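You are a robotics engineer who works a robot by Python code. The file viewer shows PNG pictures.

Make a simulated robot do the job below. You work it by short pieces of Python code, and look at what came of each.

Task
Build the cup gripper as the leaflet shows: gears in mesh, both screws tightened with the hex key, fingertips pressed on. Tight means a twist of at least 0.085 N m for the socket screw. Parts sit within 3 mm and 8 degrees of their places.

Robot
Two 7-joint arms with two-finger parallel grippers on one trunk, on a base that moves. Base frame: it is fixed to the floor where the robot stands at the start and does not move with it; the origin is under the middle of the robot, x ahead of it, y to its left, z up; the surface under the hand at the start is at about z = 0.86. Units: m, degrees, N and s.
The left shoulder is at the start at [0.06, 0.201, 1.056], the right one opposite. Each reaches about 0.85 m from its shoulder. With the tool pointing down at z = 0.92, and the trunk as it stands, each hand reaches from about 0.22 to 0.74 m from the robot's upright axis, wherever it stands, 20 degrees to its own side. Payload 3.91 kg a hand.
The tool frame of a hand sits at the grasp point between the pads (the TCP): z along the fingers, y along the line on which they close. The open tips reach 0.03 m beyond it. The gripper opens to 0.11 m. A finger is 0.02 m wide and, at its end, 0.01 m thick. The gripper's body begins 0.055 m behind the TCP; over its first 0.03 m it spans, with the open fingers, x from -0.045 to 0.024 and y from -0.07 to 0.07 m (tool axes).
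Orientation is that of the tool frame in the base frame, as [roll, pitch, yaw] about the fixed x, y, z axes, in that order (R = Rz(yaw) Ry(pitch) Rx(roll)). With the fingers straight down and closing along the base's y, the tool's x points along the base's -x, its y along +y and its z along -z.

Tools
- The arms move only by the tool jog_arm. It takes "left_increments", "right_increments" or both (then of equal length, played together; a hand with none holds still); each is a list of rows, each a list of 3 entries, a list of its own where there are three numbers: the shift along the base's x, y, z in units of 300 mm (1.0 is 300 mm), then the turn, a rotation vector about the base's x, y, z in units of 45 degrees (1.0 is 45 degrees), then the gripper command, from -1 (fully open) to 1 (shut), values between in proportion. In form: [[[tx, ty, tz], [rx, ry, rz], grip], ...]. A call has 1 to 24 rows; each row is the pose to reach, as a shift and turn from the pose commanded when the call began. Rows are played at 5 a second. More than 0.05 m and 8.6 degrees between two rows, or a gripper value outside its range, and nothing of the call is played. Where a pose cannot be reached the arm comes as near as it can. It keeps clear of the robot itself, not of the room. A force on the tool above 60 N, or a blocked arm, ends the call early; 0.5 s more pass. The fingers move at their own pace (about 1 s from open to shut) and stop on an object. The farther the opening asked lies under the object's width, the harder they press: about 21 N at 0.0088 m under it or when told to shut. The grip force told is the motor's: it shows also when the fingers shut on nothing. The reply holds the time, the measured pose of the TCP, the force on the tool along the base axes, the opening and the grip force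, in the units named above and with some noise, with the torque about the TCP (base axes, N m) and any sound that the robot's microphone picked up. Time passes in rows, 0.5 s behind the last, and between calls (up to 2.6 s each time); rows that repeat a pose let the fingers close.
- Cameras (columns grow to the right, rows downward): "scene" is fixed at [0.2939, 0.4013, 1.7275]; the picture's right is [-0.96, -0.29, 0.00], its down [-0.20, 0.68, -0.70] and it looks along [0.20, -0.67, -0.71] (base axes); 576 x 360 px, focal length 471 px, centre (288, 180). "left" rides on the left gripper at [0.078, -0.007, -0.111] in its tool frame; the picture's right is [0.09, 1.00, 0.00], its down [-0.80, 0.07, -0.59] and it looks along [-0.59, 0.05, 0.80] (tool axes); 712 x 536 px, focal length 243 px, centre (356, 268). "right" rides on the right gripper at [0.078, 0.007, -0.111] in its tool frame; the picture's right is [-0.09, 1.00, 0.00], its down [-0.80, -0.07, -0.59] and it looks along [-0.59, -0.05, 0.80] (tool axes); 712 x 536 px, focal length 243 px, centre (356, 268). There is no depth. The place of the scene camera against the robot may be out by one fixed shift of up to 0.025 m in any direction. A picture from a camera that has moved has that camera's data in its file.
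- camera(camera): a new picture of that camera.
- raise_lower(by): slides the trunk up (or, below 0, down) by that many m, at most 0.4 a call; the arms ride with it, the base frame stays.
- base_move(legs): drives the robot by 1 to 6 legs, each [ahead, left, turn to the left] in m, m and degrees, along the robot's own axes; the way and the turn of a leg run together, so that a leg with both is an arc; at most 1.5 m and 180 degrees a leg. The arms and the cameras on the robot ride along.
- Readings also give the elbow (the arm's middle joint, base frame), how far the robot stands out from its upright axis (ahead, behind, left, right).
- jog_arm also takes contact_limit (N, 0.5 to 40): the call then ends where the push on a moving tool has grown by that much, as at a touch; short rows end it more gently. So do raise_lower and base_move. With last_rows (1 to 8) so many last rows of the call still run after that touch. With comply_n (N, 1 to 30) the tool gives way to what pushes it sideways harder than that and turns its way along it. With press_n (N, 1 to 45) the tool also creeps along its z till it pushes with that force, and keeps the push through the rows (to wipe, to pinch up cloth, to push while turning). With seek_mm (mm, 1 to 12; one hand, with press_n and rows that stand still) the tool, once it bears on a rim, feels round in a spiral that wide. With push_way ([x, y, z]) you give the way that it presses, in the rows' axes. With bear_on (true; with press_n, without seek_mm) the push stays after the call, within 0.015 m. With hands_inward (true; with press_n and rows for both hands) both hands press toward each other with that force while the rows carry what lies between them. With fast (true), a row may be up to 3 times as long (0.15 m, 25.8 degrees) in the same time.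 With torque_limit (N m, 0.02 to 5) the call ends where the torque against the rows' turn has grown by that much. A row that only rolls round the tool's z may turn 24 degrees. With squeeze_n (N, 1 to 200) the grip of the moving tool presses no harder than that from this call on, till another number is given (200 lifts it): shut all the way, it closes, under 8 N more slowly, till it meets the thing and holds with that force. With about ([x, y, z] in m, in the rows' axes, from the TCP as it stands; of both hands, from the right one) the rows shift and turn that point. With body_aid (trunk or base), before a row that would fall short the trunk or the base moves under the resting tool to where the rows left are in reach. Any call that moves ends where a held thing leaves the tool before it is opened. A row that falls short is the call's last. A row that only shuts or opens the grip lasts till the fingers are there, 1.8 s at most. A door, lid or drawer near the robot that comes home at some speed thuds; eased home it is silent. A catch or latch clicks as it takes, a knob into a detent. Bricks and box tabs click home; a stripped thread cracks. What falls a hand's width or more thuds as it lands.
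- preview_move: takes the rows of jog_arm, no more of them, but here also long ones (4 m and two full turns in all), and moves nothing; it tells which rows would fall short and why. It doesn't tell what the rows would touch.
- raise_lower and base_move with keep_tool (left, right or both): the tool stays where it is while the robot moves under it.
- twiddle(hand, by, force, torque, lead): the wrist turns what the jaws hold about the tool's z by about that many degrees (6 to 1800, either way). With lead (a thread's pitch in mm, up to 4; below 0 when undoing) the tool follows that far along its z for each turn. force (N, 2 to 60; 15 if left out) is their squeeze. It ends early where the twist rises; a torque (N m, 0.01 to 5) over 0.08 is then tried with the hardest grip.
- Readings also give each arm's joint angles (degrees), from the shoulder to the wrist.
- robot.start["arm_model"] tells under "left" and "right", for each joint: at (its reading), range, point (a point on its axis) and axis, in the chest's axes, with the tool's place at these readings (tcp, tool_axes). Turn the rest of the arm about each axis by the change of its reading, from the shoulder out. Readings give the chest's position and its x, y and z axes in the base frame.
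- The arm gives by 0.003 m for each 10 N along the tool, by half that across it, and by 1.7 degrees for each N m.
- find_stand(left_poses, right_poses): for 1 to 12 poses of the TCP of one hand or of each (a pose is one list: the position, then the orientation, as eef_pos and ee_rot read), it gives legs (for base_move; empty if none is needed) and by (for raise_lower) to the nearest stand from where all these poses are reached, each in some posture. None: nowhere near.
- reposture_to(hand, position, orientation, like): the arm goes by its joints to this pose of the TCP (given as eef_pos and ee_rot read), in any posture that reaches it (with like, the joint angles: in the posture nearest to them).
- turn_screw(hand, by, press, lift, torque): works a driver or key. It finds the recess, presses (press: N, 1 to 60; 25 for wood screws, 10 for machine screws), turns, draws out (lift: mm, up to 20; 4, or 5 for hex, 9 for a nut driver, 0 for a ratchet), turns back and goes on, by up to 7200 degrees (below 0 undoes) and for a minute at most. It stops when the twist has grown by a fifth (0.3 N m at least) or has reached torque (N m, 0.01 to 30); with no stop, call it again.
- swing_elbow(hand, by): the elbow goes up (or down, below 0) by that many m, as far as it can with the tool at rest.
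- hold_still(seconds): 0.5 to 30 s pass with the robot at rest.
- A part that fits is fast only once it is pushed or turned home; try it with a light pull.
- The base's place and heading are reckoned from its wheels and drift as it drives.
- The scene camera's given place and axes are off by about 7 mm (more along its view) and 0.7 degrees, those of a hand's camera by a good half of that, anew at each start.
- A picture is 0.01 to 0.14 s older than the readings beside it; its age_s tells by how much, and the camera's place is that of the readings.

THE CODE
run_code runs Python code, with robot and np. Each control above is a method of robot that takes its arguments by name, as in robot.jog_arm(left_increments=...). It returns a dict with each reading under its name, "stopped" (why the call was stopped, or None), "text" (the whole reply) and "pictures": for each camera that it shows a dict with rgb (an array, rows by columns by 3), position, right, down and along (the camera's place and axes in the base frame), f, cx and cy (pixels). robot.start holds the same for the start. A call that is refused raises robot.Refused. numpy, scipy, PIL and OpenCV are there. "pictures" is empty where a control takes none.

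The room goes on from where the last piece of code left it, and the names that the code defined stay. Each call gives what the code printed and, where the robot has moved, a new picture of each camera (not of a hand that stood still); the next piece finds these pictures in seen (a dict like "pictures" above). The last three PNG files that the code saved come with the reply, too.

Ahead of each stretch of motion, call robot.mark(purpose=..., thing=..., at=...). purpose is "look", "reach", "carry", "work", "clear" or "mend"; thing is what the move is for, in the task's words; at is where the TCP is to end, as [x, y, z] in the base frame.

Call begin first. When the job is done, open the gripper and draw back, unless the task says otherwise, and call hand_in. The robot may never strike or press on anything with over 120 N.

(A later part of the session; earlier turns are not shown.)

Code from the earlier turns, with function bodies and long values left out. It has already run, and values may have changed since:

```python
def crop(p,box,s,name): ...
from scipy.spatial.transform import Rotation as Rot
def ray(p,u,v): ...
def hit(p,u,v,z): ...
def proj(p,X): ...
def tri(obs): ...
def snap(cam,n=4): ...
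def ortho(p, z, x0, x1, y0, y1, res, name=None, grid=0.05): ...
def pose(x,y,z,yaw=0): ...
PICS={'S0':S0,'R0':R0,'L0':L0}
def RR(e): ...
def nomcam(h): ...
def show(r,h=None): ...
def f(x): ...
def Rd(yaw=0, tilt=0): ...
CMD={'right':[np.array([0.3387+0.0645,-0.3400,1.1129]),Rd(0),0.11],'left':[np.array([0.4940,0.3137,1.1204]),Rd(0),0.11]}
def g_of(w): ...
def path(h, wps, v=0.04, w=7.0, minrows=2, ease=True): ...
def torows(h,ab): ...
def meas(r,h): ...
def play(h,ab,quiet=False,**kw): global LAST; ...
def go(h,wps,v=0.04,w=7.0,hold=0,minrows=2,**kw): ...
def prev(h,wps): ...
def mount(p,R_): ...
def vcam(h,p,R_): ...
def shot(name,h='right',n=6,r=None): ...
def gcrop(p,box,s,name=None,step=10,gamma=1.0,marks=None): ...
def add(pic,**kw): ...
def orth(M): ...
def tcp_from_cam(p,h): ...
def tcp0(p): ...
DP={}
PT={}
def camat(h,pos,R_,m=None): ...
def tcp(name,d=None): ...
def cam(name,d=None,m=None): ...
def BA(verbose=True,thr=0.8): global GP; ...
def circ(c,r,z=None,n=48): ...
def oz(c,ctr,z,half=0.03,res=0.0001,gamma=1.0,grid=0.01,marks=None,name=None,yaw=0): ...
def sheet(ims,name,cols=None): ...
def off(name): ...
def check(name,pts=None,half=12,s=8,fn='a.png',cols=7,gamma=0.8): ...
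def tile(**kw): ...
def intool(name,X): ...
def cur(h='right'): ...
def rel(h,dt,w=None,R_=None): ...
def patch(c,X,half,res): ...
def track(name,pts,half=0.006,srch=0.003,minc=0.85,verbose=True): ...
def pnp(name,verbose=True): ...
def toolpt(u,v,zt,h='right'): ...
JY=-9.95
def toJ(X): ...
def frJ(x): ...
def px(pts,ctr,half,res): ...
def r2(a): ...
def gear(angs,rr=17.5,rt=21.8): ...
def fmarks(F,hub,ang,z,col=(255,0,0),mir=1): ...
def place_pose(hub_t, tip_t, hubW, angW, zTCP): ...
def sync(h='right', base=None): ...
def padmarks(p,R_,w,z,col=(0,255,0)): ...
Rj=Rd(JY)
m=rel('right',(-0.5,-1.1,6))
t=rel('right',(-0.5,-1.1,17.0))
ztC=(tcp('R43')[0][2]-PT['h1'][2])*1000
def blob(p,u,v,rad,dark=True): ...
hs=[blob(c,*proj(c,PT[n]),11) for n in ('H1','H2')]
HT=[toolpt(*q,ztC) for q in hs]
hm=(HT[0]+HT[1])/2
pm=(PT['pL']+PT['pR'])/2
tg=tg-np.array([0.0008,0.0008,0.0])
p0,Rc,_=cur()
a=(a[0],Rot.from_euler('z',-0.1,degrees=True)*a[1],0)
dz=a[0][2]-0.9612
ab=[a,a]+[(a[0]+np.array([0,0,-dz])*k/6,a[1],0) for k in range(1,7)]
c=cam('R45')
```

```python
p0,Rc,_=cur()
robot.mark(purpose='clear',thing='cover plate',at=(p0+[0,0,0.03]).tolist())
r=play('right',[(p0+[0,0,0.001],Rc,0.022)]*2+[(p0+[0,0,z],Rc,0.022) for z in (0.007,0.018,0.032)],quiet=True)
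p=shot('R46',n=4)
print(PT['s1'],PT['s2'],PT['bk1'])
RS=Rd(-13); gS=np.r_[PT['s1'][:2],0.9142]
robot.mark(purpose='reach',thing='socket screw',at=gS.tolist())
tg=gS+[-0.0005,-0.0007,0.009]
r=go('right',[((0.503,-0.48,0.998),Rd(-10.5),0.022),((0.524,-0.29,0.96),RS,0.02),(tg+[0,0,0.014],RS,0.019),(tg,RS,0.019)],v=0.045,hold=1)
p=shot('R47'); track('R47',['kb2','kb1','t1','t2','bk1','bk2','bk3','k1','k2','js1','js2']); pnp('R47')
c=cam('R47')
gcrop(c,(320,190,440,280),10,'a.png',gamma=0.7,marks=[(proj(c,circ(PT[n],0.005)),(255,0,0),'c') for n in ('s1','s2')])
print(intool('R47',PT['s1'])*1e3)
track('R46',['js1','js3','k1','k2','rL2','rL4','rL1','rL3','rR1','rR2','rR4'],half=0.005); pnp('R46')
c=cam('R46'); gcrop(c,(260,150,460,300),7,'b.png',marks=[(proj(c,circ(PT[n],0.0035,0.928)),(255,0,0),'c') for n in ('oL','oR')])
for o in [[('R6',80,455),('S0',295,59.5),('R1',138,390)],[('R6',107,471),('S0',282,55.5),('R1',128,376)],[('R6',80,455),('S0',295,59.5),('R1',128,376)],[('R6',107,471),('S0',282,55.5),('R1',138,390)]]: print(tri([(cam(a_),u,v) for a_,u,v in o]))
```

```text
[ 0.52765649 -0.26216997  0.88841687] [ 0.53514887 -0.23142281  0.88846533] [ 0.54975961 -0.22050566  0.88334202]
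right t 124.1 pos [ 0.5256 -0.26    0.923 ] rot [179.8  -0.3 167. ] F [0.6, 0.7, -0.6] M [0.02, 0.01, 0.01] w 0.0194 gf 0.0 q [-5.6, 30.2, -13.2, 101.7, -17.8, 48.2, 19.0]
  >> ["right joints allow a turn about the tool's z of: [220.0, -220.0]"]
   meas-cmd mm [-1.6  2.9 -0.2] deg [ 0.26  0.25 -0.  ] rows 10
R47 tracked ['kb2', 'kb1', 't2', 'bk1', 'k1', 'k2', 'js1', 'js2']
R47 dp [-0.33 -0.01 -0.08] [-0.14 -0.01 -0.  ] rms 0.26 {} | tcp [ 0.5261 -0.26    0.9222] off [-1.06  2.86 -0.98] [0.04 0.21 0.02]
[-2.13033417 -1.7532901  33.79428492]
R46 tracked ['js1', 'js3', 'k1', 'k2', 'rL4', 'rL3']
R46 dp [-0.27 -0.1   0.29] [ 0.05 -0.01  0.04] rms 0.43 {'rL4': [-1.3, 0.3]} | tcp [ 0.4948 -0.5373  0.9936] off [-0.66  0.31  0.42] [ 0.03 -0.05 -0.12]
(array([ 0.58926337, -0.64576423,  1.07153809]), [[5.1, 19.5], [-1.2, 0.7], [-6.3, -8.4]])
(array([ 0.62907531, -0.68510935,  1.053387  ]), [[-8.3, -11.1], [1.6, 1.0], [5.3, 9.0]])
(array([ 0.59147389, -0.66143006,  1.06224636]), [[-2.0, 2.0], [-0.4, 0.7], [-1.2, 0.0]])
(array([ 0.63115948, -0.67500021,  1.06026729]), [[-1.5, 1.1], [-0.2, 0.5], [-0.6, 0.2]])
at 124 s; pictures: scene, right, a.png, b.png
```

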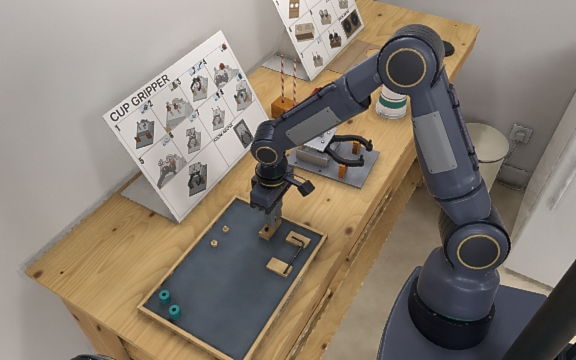

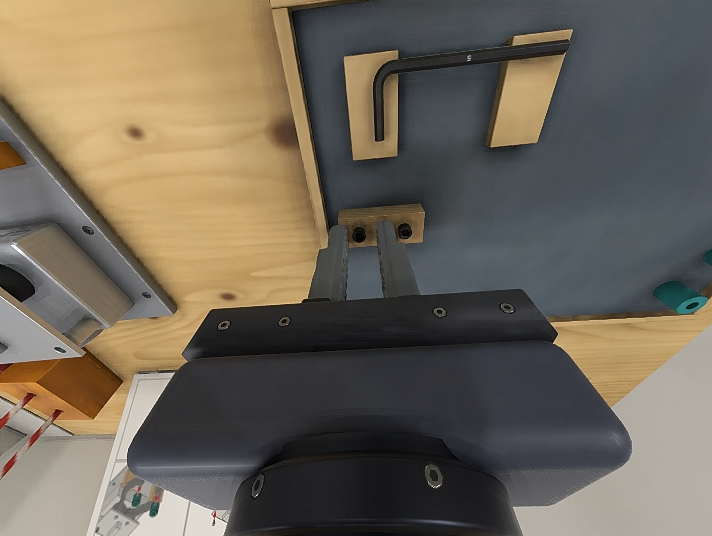

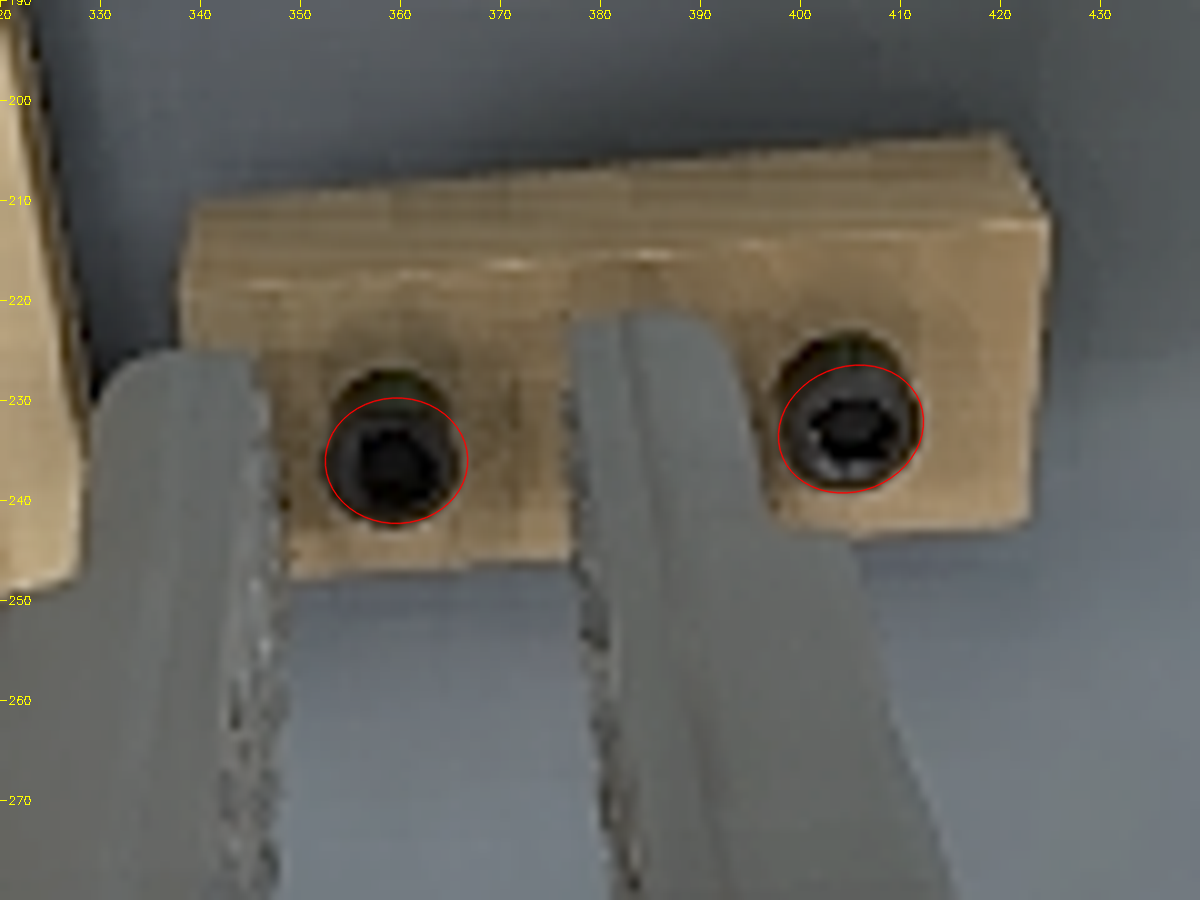

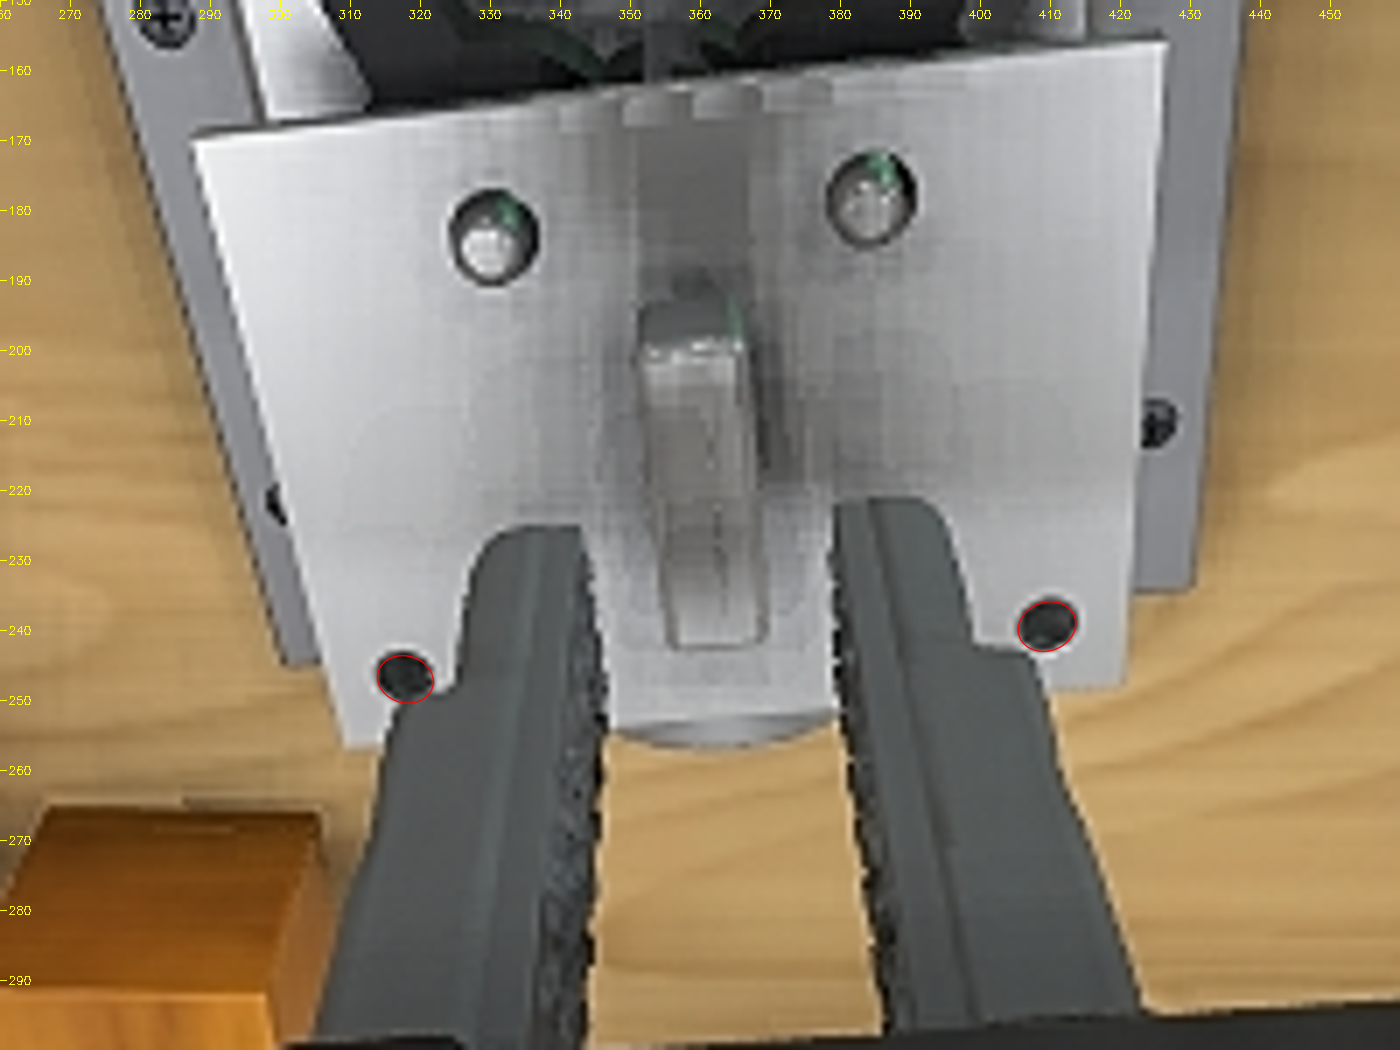

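```python
q=toolpt(359.3,236.5,33.6); print(q)
m=rel('right',(q[0],q[1],2.0)); t=rel('right',(q[0],q[1],8.6))
ab=[m]+[(t[0]+[0,0,z],t[1],t[2]) for z in (0.003,0.001,0,0)]
r=play('right',ab,contact_limit=4)
p=shot('R48'); track('R48',['kb2','kb1','t2','bk1','k1','k2','js1','js2']); pnp('R48')
c=cam('R48'); a,Ra=tcp('R48'); zh=(a[2]-0.8887)*1000
ax=lambda z: a+Ra.apply([0,0,z/1000])
gcrop(c,(335,215,395,265),20,'a.png',gamma=0.7,step=5,marks=[(proj(c,circ(ax(zh),0.005)),(255,0,0),'c')]); print(zh,intool('R48',PT['s1'])*1e3)
```

```text
[-2.25142423 -2.01261664 33.6       ]
right t 125.8 pos [ 0.5303 -0.2651  0.9148] rot [179.8  -0.2 167. ] F [-0.4, 0.3, 1.7] M [-0.01, 0.05, -0.02] w 0.0194 gf 0.1 q [-4.6, 31.2, -13.3, 101.1, -17.7, 47.4, 18.2]
  >> ["right joints allow a turn about the tool's z of: [220.0, -220.0]"]
   meas-cmd mm [1.4 0.2 0.2] deg [ 0.24  0.15 -0.  ] rows 5
R48 tracked ['kb2', 'kb1', 'bk1', 'k1', 'k2', 'js1', 'js2']
R48 dp [-0.13  0.69  0.46] [-0.05 -0.06  0.04] rms 0.31 {} | tcp [ 0.5292 -0.2646  0.9156] off [0.28 0.71 0.95] [0.14 0.04 0.02]
26.85089272577834 [ 2.00316245  1.99648902 27.1410573 ]
at 126 s; pictures: scene, right, a.png
```

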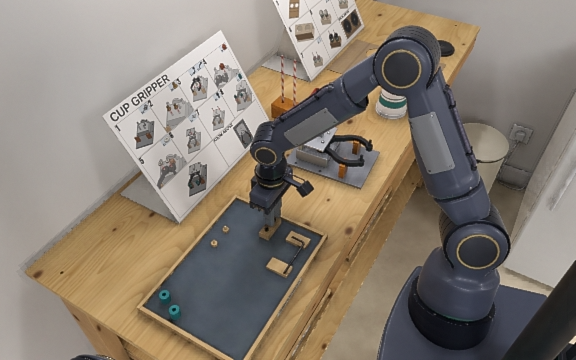

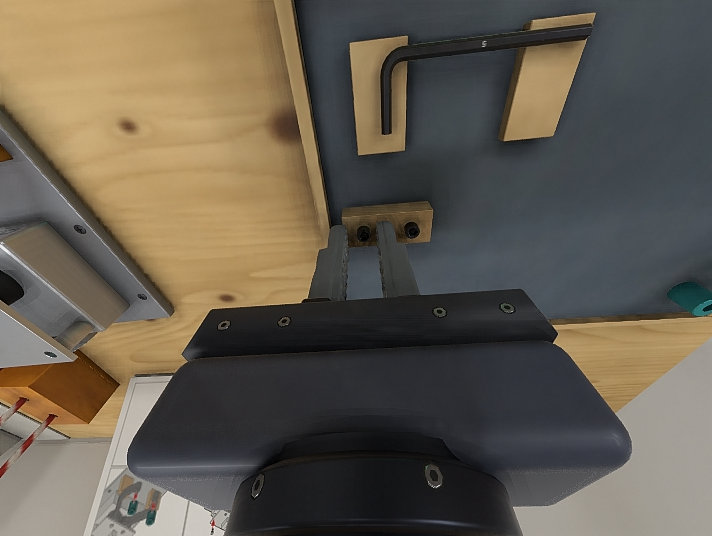

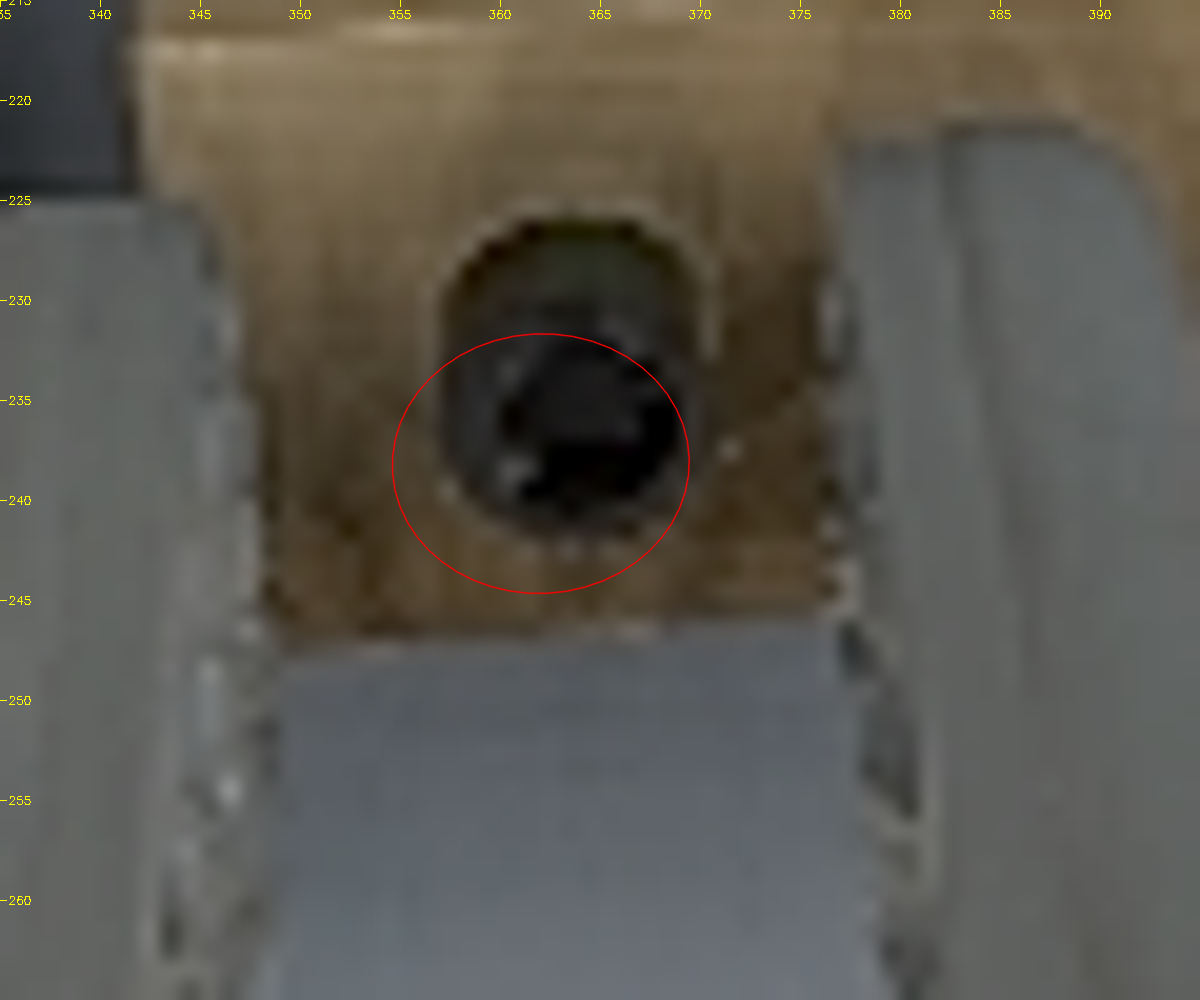

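```python
q=toolpt(364.0,235.6,26.8); print(q)
t=rel('right',(q[0],q[1],-0.4))
r=play('right',[t,t,t,(t[0],t[1],0)])
p=shot('R49'); track('R49',['kb2','kb1','t2','bk1','k1','k2','js1','js2']); pnp('R49')
c=cam('R49'); a,Ra=tcp('R49'); zh=(a[2]-0.8887)*1000
gcrop(c,(335,215,395,265),20,'a.png',gamma=0.7,step=5,marks=[(proj(c,circ(ax(zh),0.005)),(255,0,0),'c')]); print(zh,intool('R49',PT['s1'])*1e3)
```

```text
[ 1.9664551   1.47427434 26.8       ]
right t 127.1 pos [ 0.5274 -0.2633  0.9152] rot [179.9  -0.2 167. ] F [0.1, -0.3, 2.9] M [-0.04, -0.05, 0.02] w 0.0093 gf 21.1 q [-5.0, 31.1, -13.4, 101.6, -17.9, 47.1, 18.7]
  >> ["right joints allow a turn about the tool's z of: [220.0, -220.0]"]
   meas-cmd mm [0.1 0.2 0.2] deg [ 0.14  0.17 -0.  ] rows 4
R49 tracked ['kb2', 'kb1', 'bk1', 'k1', 'k2', 'js1', 'js2']
R49 dp [-0.19  0.49 -0.01] [-0.05 -0.06  0.04] rms 0.31 {'js2': [-0.8, -0.1]} | tcp [ 0.5274 -0.263   0.9155] off [0.06 0.44 0.45] [-0.01  0.02  0.03]
26.754300052493242 [-0.09675425  0.89858727 27.03716442]
at 127 s; pictures: scene, right, a.png
```

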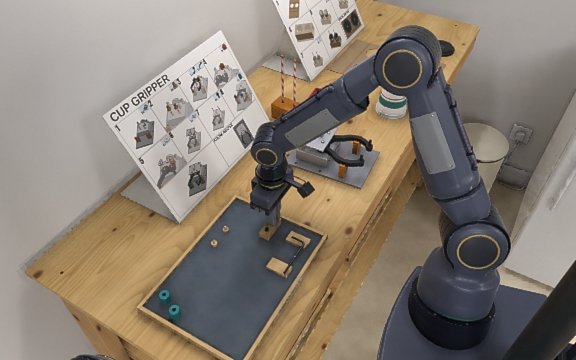

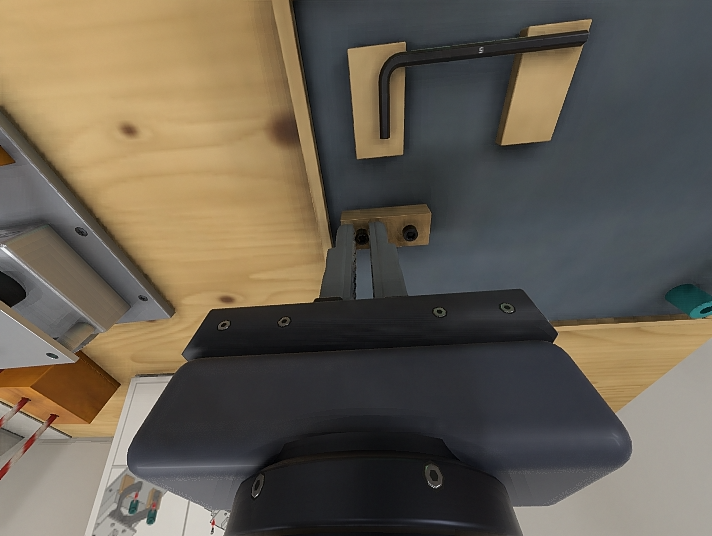

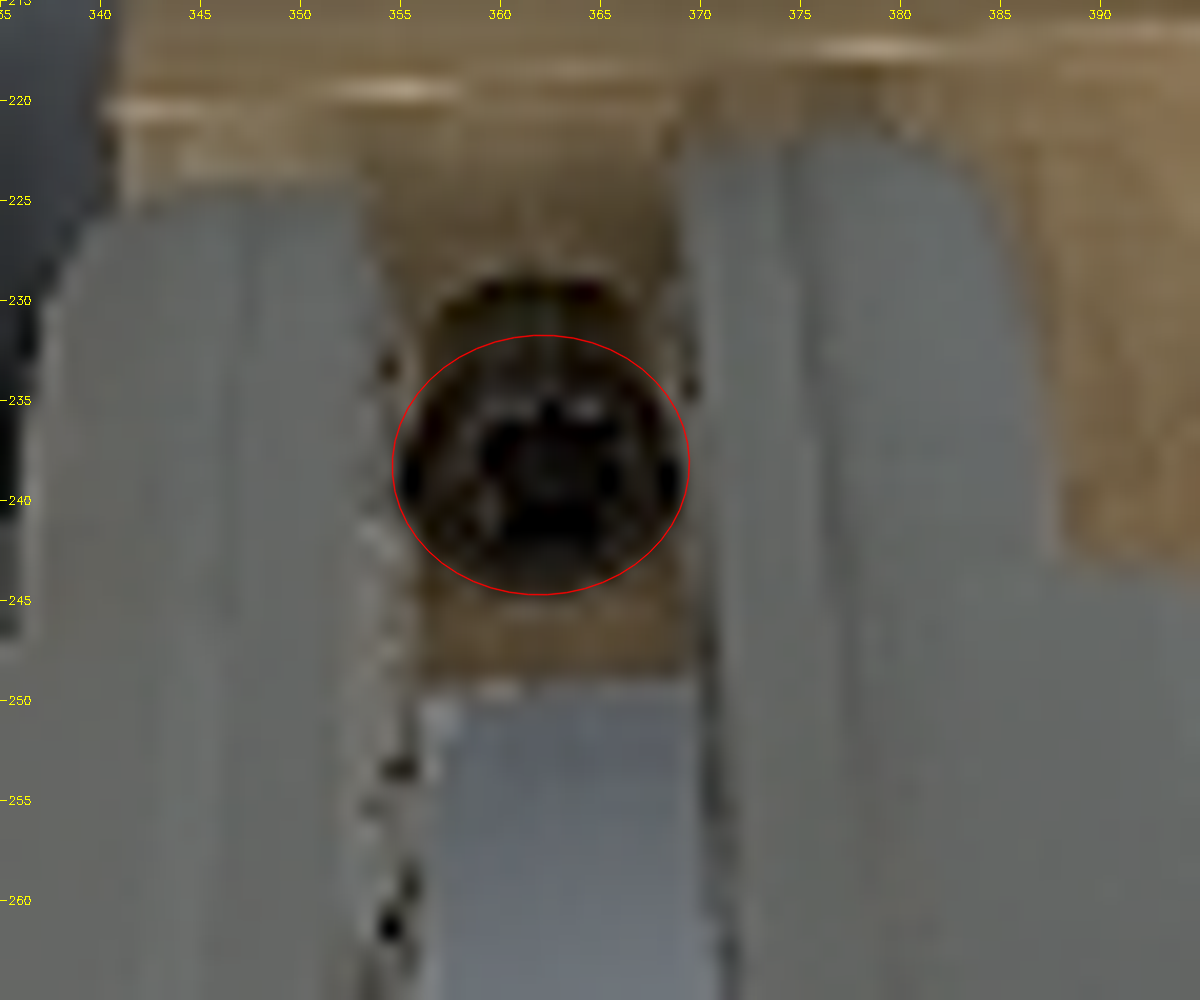

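```python
tg=np.r_[PT['oR'][:2],0.981]-np.array([0.0008,0.0003,0.0])
robot.mark(purpose='carry',thing='socket screw',at=[tg[0],tg[1],0.968])
p0,Rc,_=cur()
ab=[(p0+[0,0,z],Rc,0) for z in (0.003,0.009,0.018,0.032)]
sv=CMD['right']; CMD['right']=[ab[-1][0],Rc,0]
ab2=path('right',[(p0+[0,-0.01,0.06],Rc,0),((0.52,-0.42,1.005),Rd(-11),0),(tg+[0,0.012,0.022],Rj,0),(tg+[0,0,0.008],Rj,0),(tg,Rj,0)],v=0.04); CMD['right']=sv
r=play('right',ab+ab2+[ab2[-1]]*3)
p=shot('R50')
JT4=['js1','js2','js3','js4','k1','k2','rL4','rL3','rR2']
track('R50',JT4,half=0.005); pnp('R50')
c=cam('R50'); a,Ra=tcp('R50')
print(intool('R50',PT['oR'])*1e3)
gcrop(c,(335,205,395,255),20,'a.png',gamma=0.7,step=5,marks=[(proj(c,circ(ax(26.8),0.005)),(255,0,0),'c')]+[(proj(c,circ(ax(z),0.003)),(0,255,0),'c') for z in (42.5,)]+[(proj(c,circ(PT['oR'],0.0036,0.928)),(255,255,0),'c')])
```

```text
right t 131.2 pos [ 0.5137 -0.5811  0.9823] rot [ 1.800e+02 -1.000e-01  1.699e+02] F [0.9, 0.0, 0.2] M [0.02, 0.0, 0.03] w 0.0093 gf 20.8 q [30.0, 34.0, -16.0, 61.9, -6.2, 71.5, -30.9]
  >> ["right joints allow a turn about the tool's z of: [230.0, -150.0]"]
   meas-cmd mm [-0.2  1.3  1.3] deg [ 0.02  0.1  -0.15] rows 18
R50 tracked ['js1', 'js3', 'js4', 'k2']
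R50 dp [-0.28 -0.18 -0.46] [-0.04  0.01 -0.06] rms 0.13 {} | tcp [ 0.5133 -0.5811  0.9818] off [-0.58  1.24  0.76] [-0.08  0.1  -0.22]
[-1.6082551  -0.58497782 57.50162787]
at 131 s; pictures: scene, right, a.png
```

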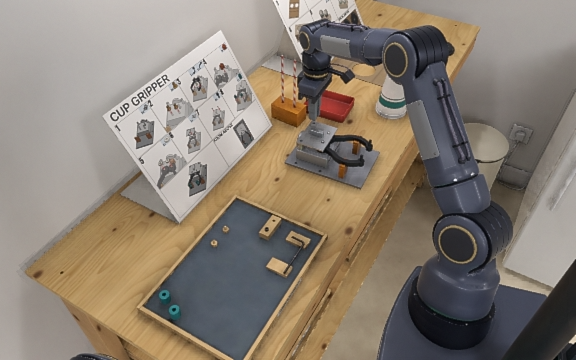

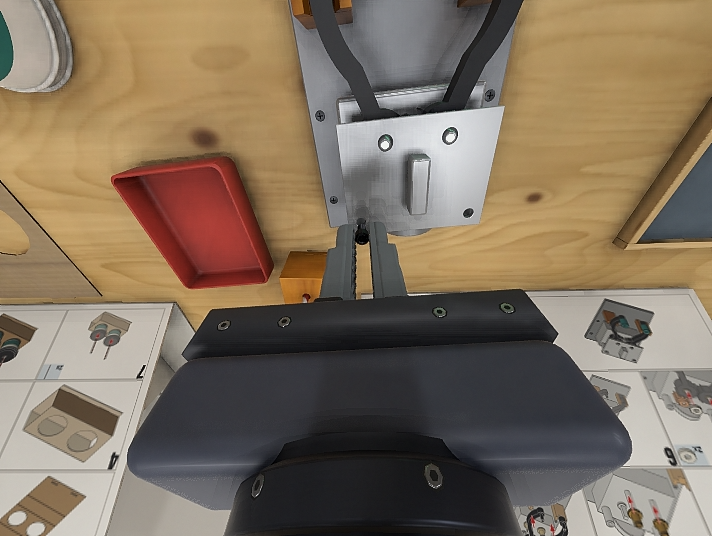

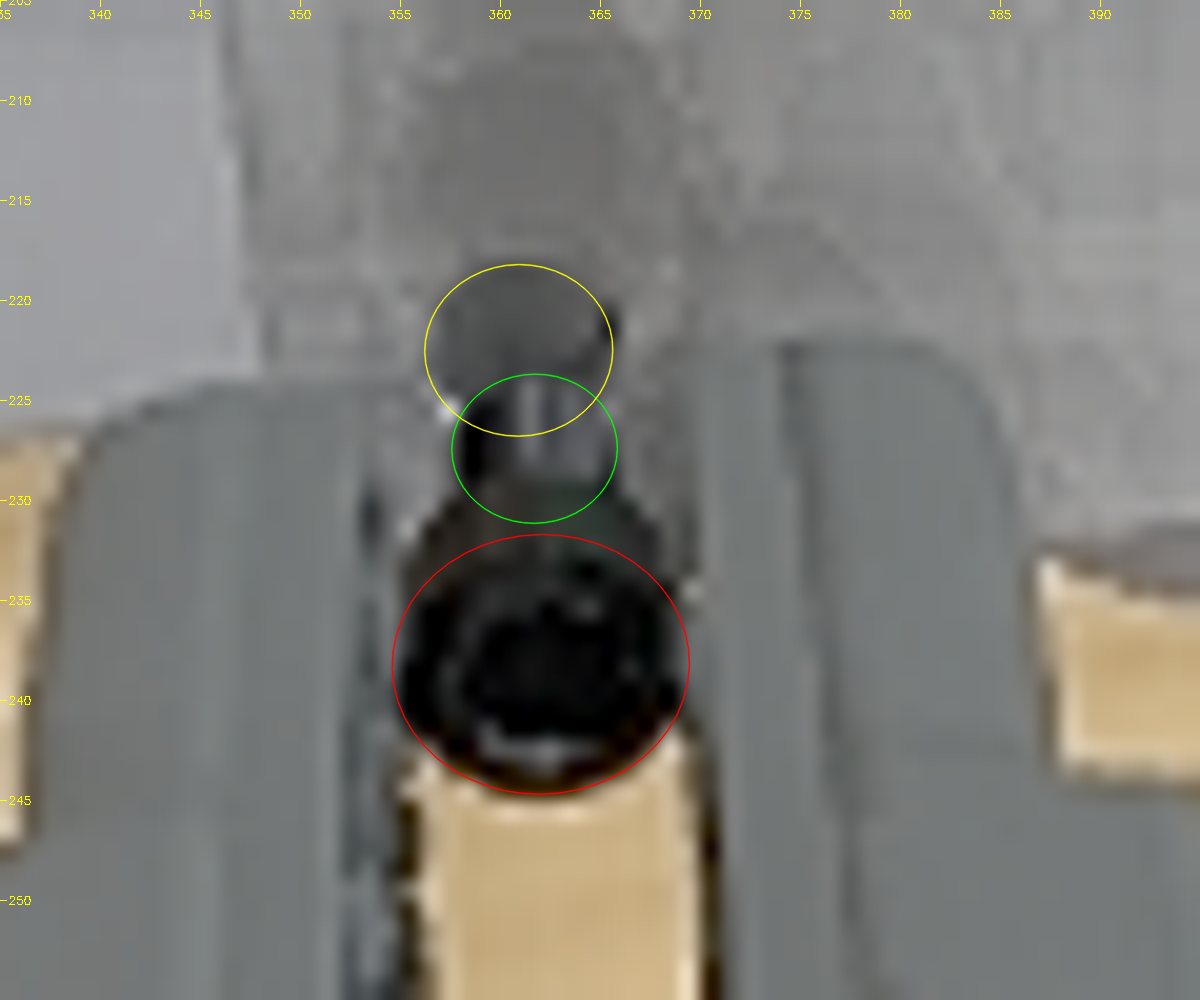

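```python
t=rel('right',(-1.45,-0.45,9.3)); m=rel('right',(-1.45,-0.45,4))
r=play('right',[m,(t[0]+[0,0,0.0015],t[1],0),t,t])
p=shot('R51'); track('R51',JT4,half=0.005); pnp('R51')
c=cam('R51'); a,Ra=tcp('R51')
print(intool('R51',PT['oR'])*1e3)
gcrop(c,(335,205,395,255),20,'a.png',gamma=0.7,step=5,marks=[(proj(c,circ(PT['oR'],0.0036,0.928)),(255,255,0),'c')])
```

```text
right t 132.2 pos [ 0.5155 -0.5838  0.9719] rot [ 1.800e+02 -1.000e-01  1.699e+02] F [0.4, 0.9, 0.1] M [-0.02, -0.01, 0.0] w 0.0093 gf 21.2 q [30.4, 35.1, -15.9, 61.8, -6.0, 70.5, -30.9]
  >> ["right joints allow a turn about the tool's z of: [230.0, -150.0]"]
   meas-cmd mm [ 0.2 -0.7  0.2] deg [ 0.02  0.1  -0.15] rows 4
R51 tracked ['js1', 'js3', 'js4', 'k2']
R51 dp [-0.02  0.62  0.26] [ 0.03 -0.   -0.05] rms 0.15 {} | tcp [ 0.5156 -0.5827  0.9718] off [0.35 0.41 0.12] [ 0.04  0.12 -0.24]
[ 0.88734396  0.40209295 47.55778913]
at 132 s; pictures: scene, right, a.png
```

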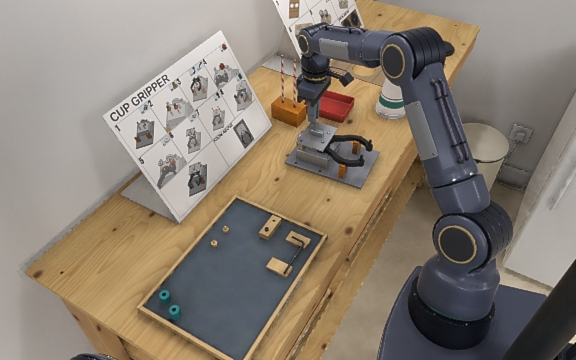

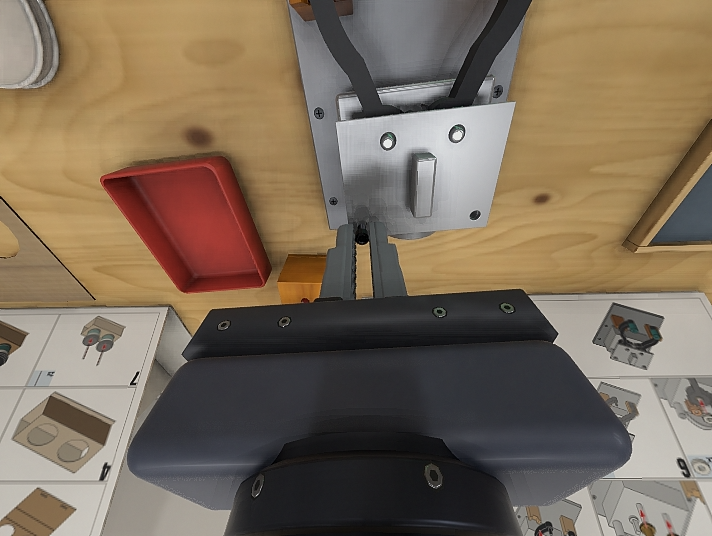

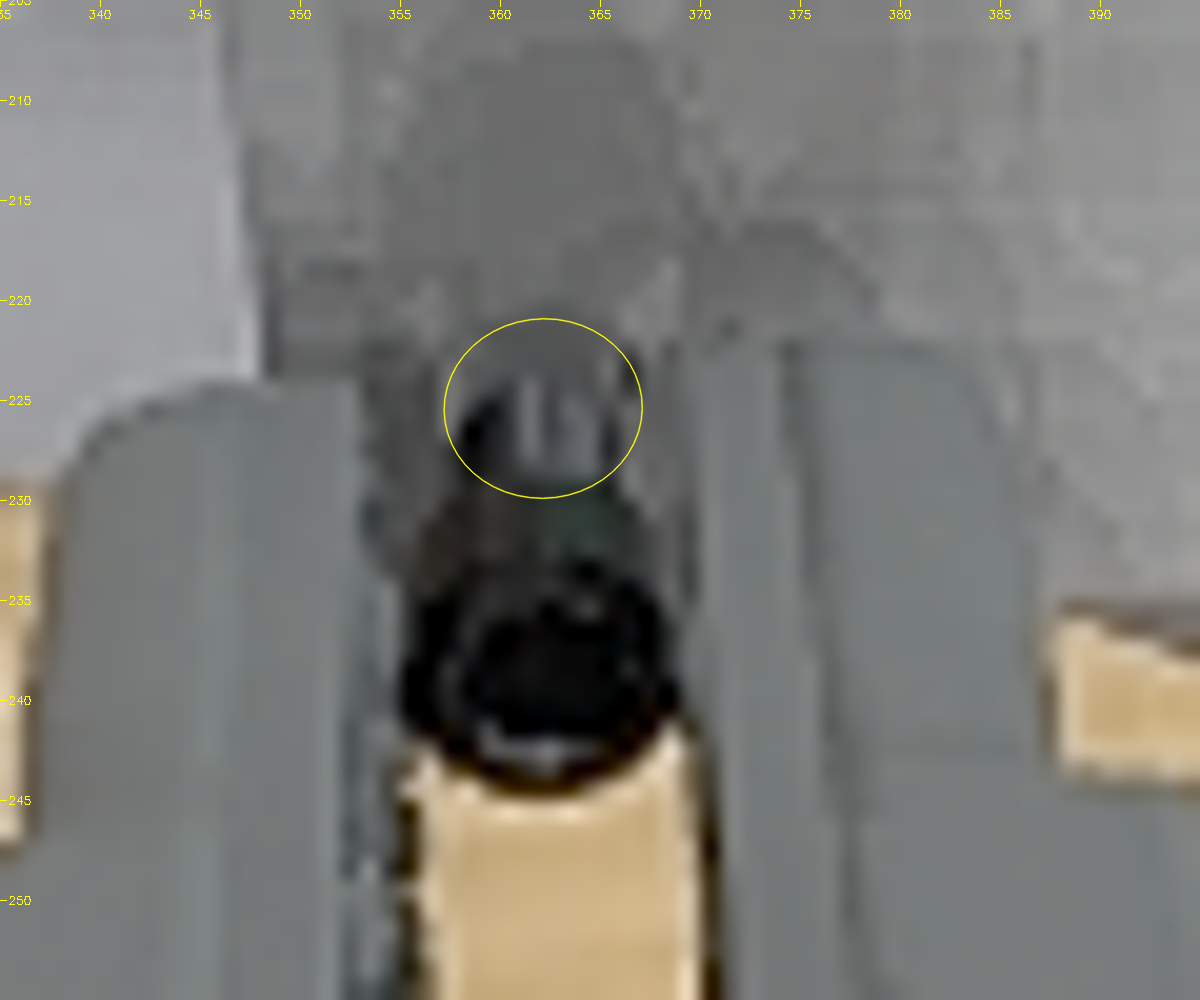

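```python
a=rel('right',(0.7,0.3,0.2)); dz=a[0][2]-0.9615
ab=[a,a]+[(a[0]+np.array([0,0,-dz])*k/10,a[1],0) for k in range(1,11)]
r=play('right',ab,contact_limit=3.5)
p=shot('R52'); track('R52',JT4,half=0.005); pnp('R52')
c=cam('R52'); a,Ra=tcp('R52')
print(intool('R52',PT['oR'])*1e3)
gcrop(c,(335,205,395,255),20,'a.png',gamma=0.7,step=5,marks=[(proj(c,circ(PT['oR'],0.0036,0.928)),(255,255,0),'c')])
```

```text
right t 135.1 pos [ 0.5149 -0.5826  0.9659] rot [-179.9   -0.2  169.9] F [-2.6, -2.7, 0.8] M [-0.04, 0.02, 0.01] w 0.0092 gf 21.2 q [30.5, 35.5, -15.9, 62.4, -6.0, 69.5, -30.8]
STOPPED: stopped in row 12 (right hand): the force on the tool changed by as much as was asked; the commanded pose now lies on the row's line, as far along as the tool got
  >> ["right joints allow a turn about the tool's z of: [230.0, -150.0]", "stopped in row 12 (right hand): the force on the tool changed by as much as was asked; the commanded pose now lies on the row's line, as far along as the tool got"]
   meas-cmd mm [0.3 0.1 4.4] deg [-0.06  0.21 -0.15] rows 12
R52 tracked ['js1', 'js3', 'js4', 'k2']
R52 dp [ 0.01  0.67 -0.57] [ 0.01 -0.02 -0.06] rms 0.15 {} | tcp [ 0.515  -0.5825  0.9651] off [0.42 0.17 3.59] [-0.09  0.18 -0.27]
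[ 0.28285251  0.42410079 40.82640772]
at 135 s; pictures: scene, right, a.png
```

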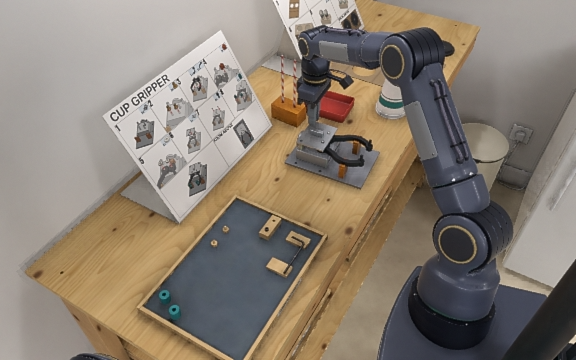

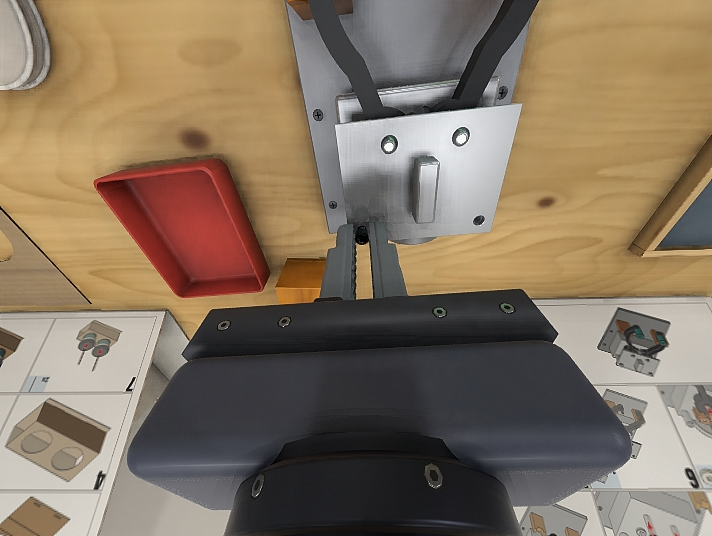

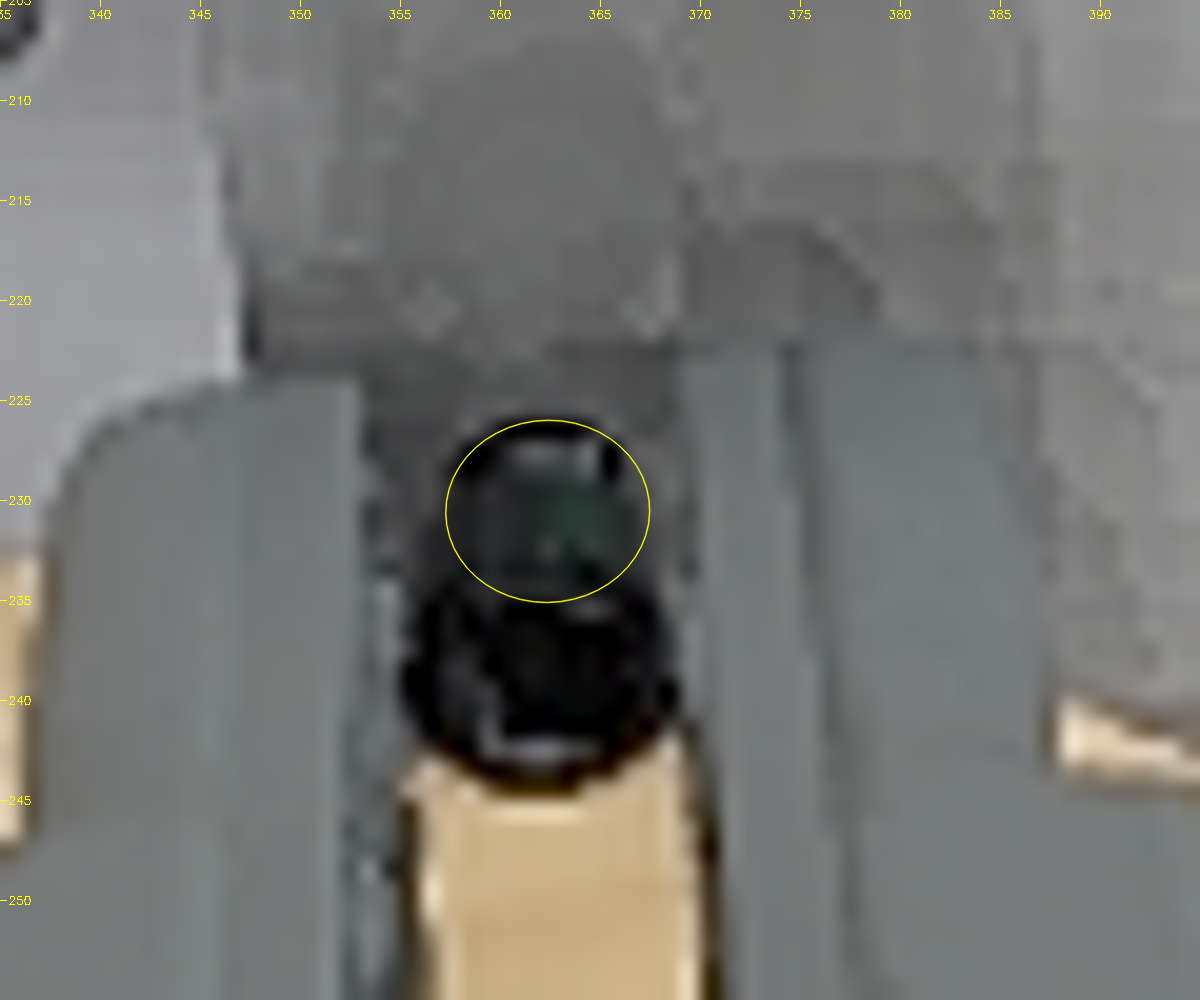

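```python
CMD['right'][0][2]=0.9650
p0,Rc,_=cur()
robot.mark(purpose='work',thing='socket screw',at=[0.5147,-0.5828,0.963])
t=(p0+[-0.0004,-0.0004,-0.0009],Rc,0)
r=play('right',[t,t])
r=robot.twiddle(hand='right',by=360,force=10,torque=0.04,lead=1.0); LAST=r; show(r,'right')
CMD['right'][1]=meas(r,'right')[1]
p=shot('R53'); track('R53',JT4,half=0.005); pnp('R53')
c=cam('R53'); a,Ra=tcp('R53')
print(intool('R53',PT['oR'])*1e3)
gcrop(c,(335,205,395,255),20,'a.png',gamma=0.7,step=5,marks=[(proj(c,circ(PT['oR'],0.005,0.9383)),(255,0,0),'c')])
```

```text
right t 135.5 pos [ 0.5149 -0.5826  0.9659] rot [-1.799e+02 -1.000e-01  1.699e+02] F [-0.9, -0.6, 2.6] M [-0.03, 0.04, 0.0] w 0.0092 gf 21.2 q [30.6, 35.5, -15.9, 62.5, -6.0, 69.4, -30.9]
  >> ["right joints allow a turn about the tool's z of: [230.0, -150.0]"]
   meas-cmd mm [0.7 0.5 1.8] deg [-0.08  0.12 -0.15] rows 2
right t 152.9 pos [ 0.5145 -0.5825  0.9647] rot [179.6   0.3  -9.8] F [-1.0, -0.3, 0.4] M [-0.03, -0.01, 0.02] w 0.0173 gf 0.0 q [13.9, 42.3, -50.6, 62.8, 19.6, 70.8, 134.9]
  >> ['fingers rolled: 360.0', 'strokes: 3']
R53 tracked ['k1', 'k2']
R53 dp [ 0.54 -0.05 -0.14] [-0.01 -0.01 -0.06] rms 0.1 {} | tcp [ 0.5158 -0.5821  0.9638] off [ 1.56  0.98 -0.25] [ 0.08  0.01 -0.11]
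[-8.37687155e-01 -3.34712253e-02  3.95920816e+01]
at 153 s; pictures: scene, right, a.png
```

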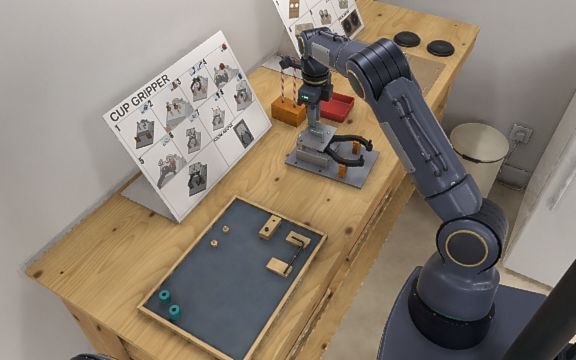

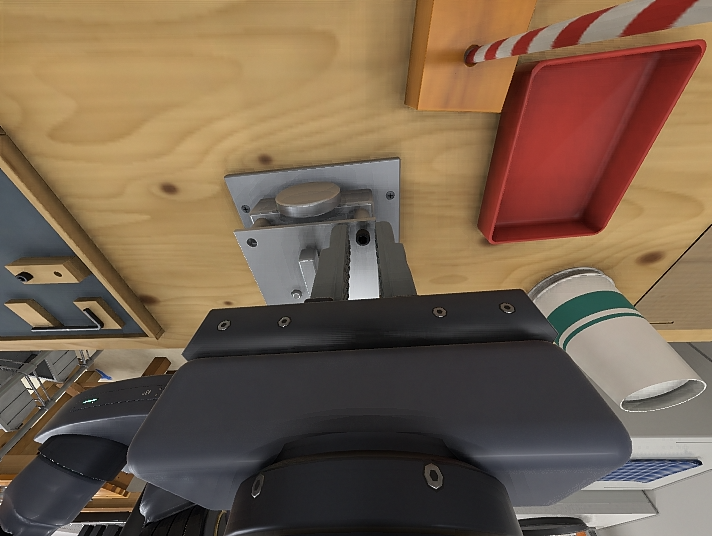

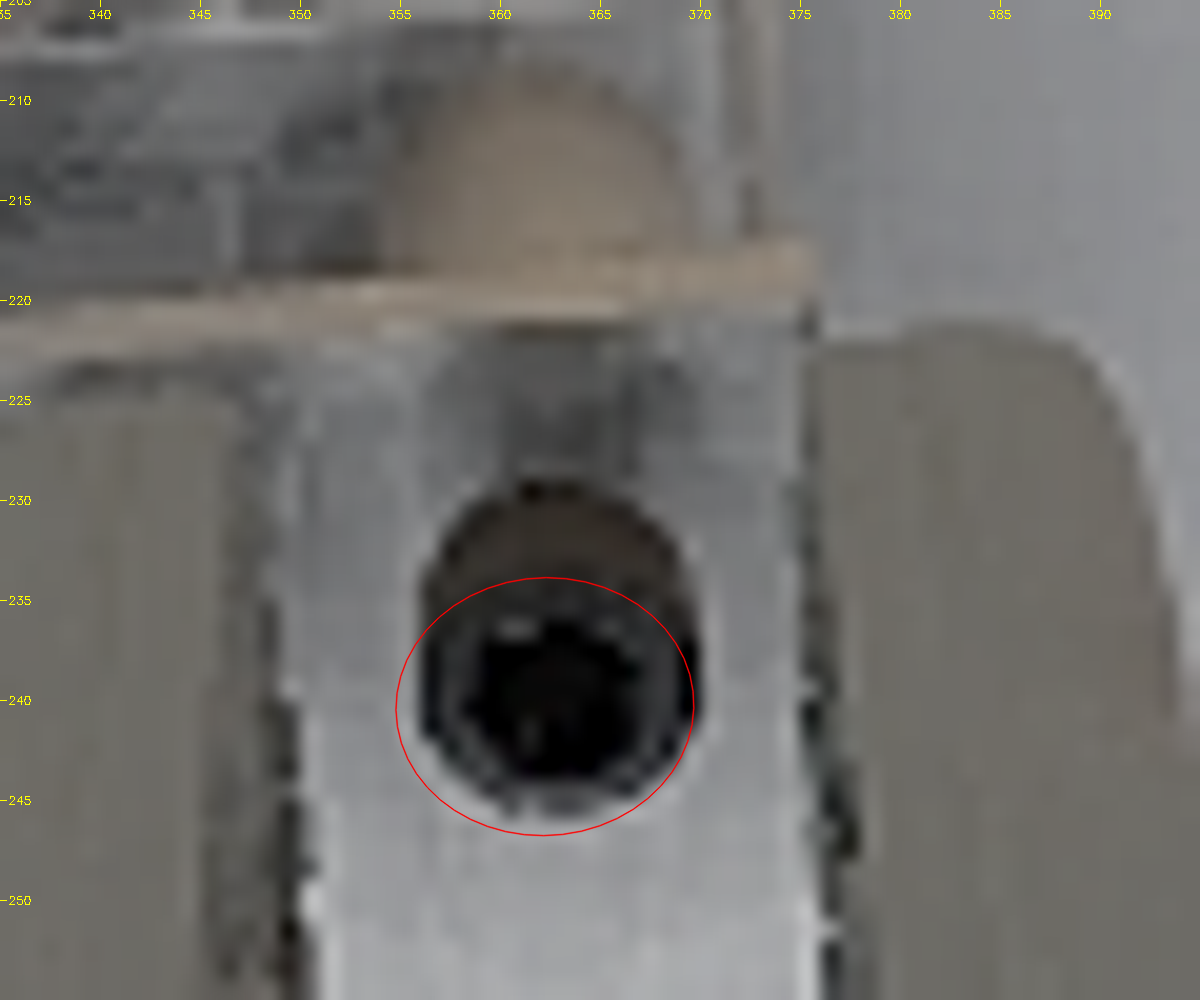

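```python
S2=snap('scene',6); PICS['S2']=S2; DP['S2']=DP['S0']
a_=gcrop(cam('S0'),(255,35,345,135),8); b_=gcrop(S2,(255,35,345,135),8); sheet([a_,b_],'a.png')
print(r['text'])
c=cam('R53')
st=np.array([[0.5915,-0.6614,1.062],[0.6312,-0.675,1.060]])
gcrop(c,(400,0,712,130),4,'b.png',step=20,marks=[(proj(c,np.array([[x,y,z] for z in np.arange(0.91,1.01,0.01)])),(0,255,0)) for x,y,_ in st])
print(intool('R53',st[0])*1e3)
```

```text
t: 152.9
left_eef_pos: [0.4951, 0.3131, 1.1198]
left_ee_rot: [179.9, -0.1, 180.0]
left_wrist_force: [-0.7, -0.5, -0.5]
left_mean force: [-0.27, 0.03, -0.16]
left_moment: [0.02, -0.01, -0.02]
left_grip_width: 0.1098
left_gripper_force: 0.0
left_joint angles: [0.1, 9.9, -2.1, 87.5, -19.9, 82.3, 0.5]
left_elbow: [0.1829, 0.3162, 1.3695]
right_eef_pos: [0.5145, -0.5825, 0.9647]
right_ee_rot: [179.6, 0.3, -9.8]
right_wrist_force: [-1.0, -0.3, 0.4]
right_mean force: [-0.32, -0.41, -0.12]
right_moment: [-0.03, -0.01, 0.02]
right_grip_width: 0.0173
right_gripper_force: 0.0
right_joint angles: [13.9, 42.3, -50.6, 62.8, 19.6, 70.8, 134.9]
right_elbow: [0.3463, -0.3395, 1.2732]
trunk travel left (down, up): [-0.5, 0.09]
robot x, y, heading: [0.0622, 0.0031, -0.1]
stands out: [0.553, 0.287, 0.383, 0.641]
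chest position: [0.0647, -0.0006, 1.056]
chest axes: [[1.0, 0.0, -0.0018], [0.0, 1.0, 0.0005], [0.0018, -0.0005, 1.0]]
fingers rolled: 360.0
strokes: 3
[ 87.68861312  65.68529795 -98.26959657]
at 153 s; pictures: a.png, b.png
```

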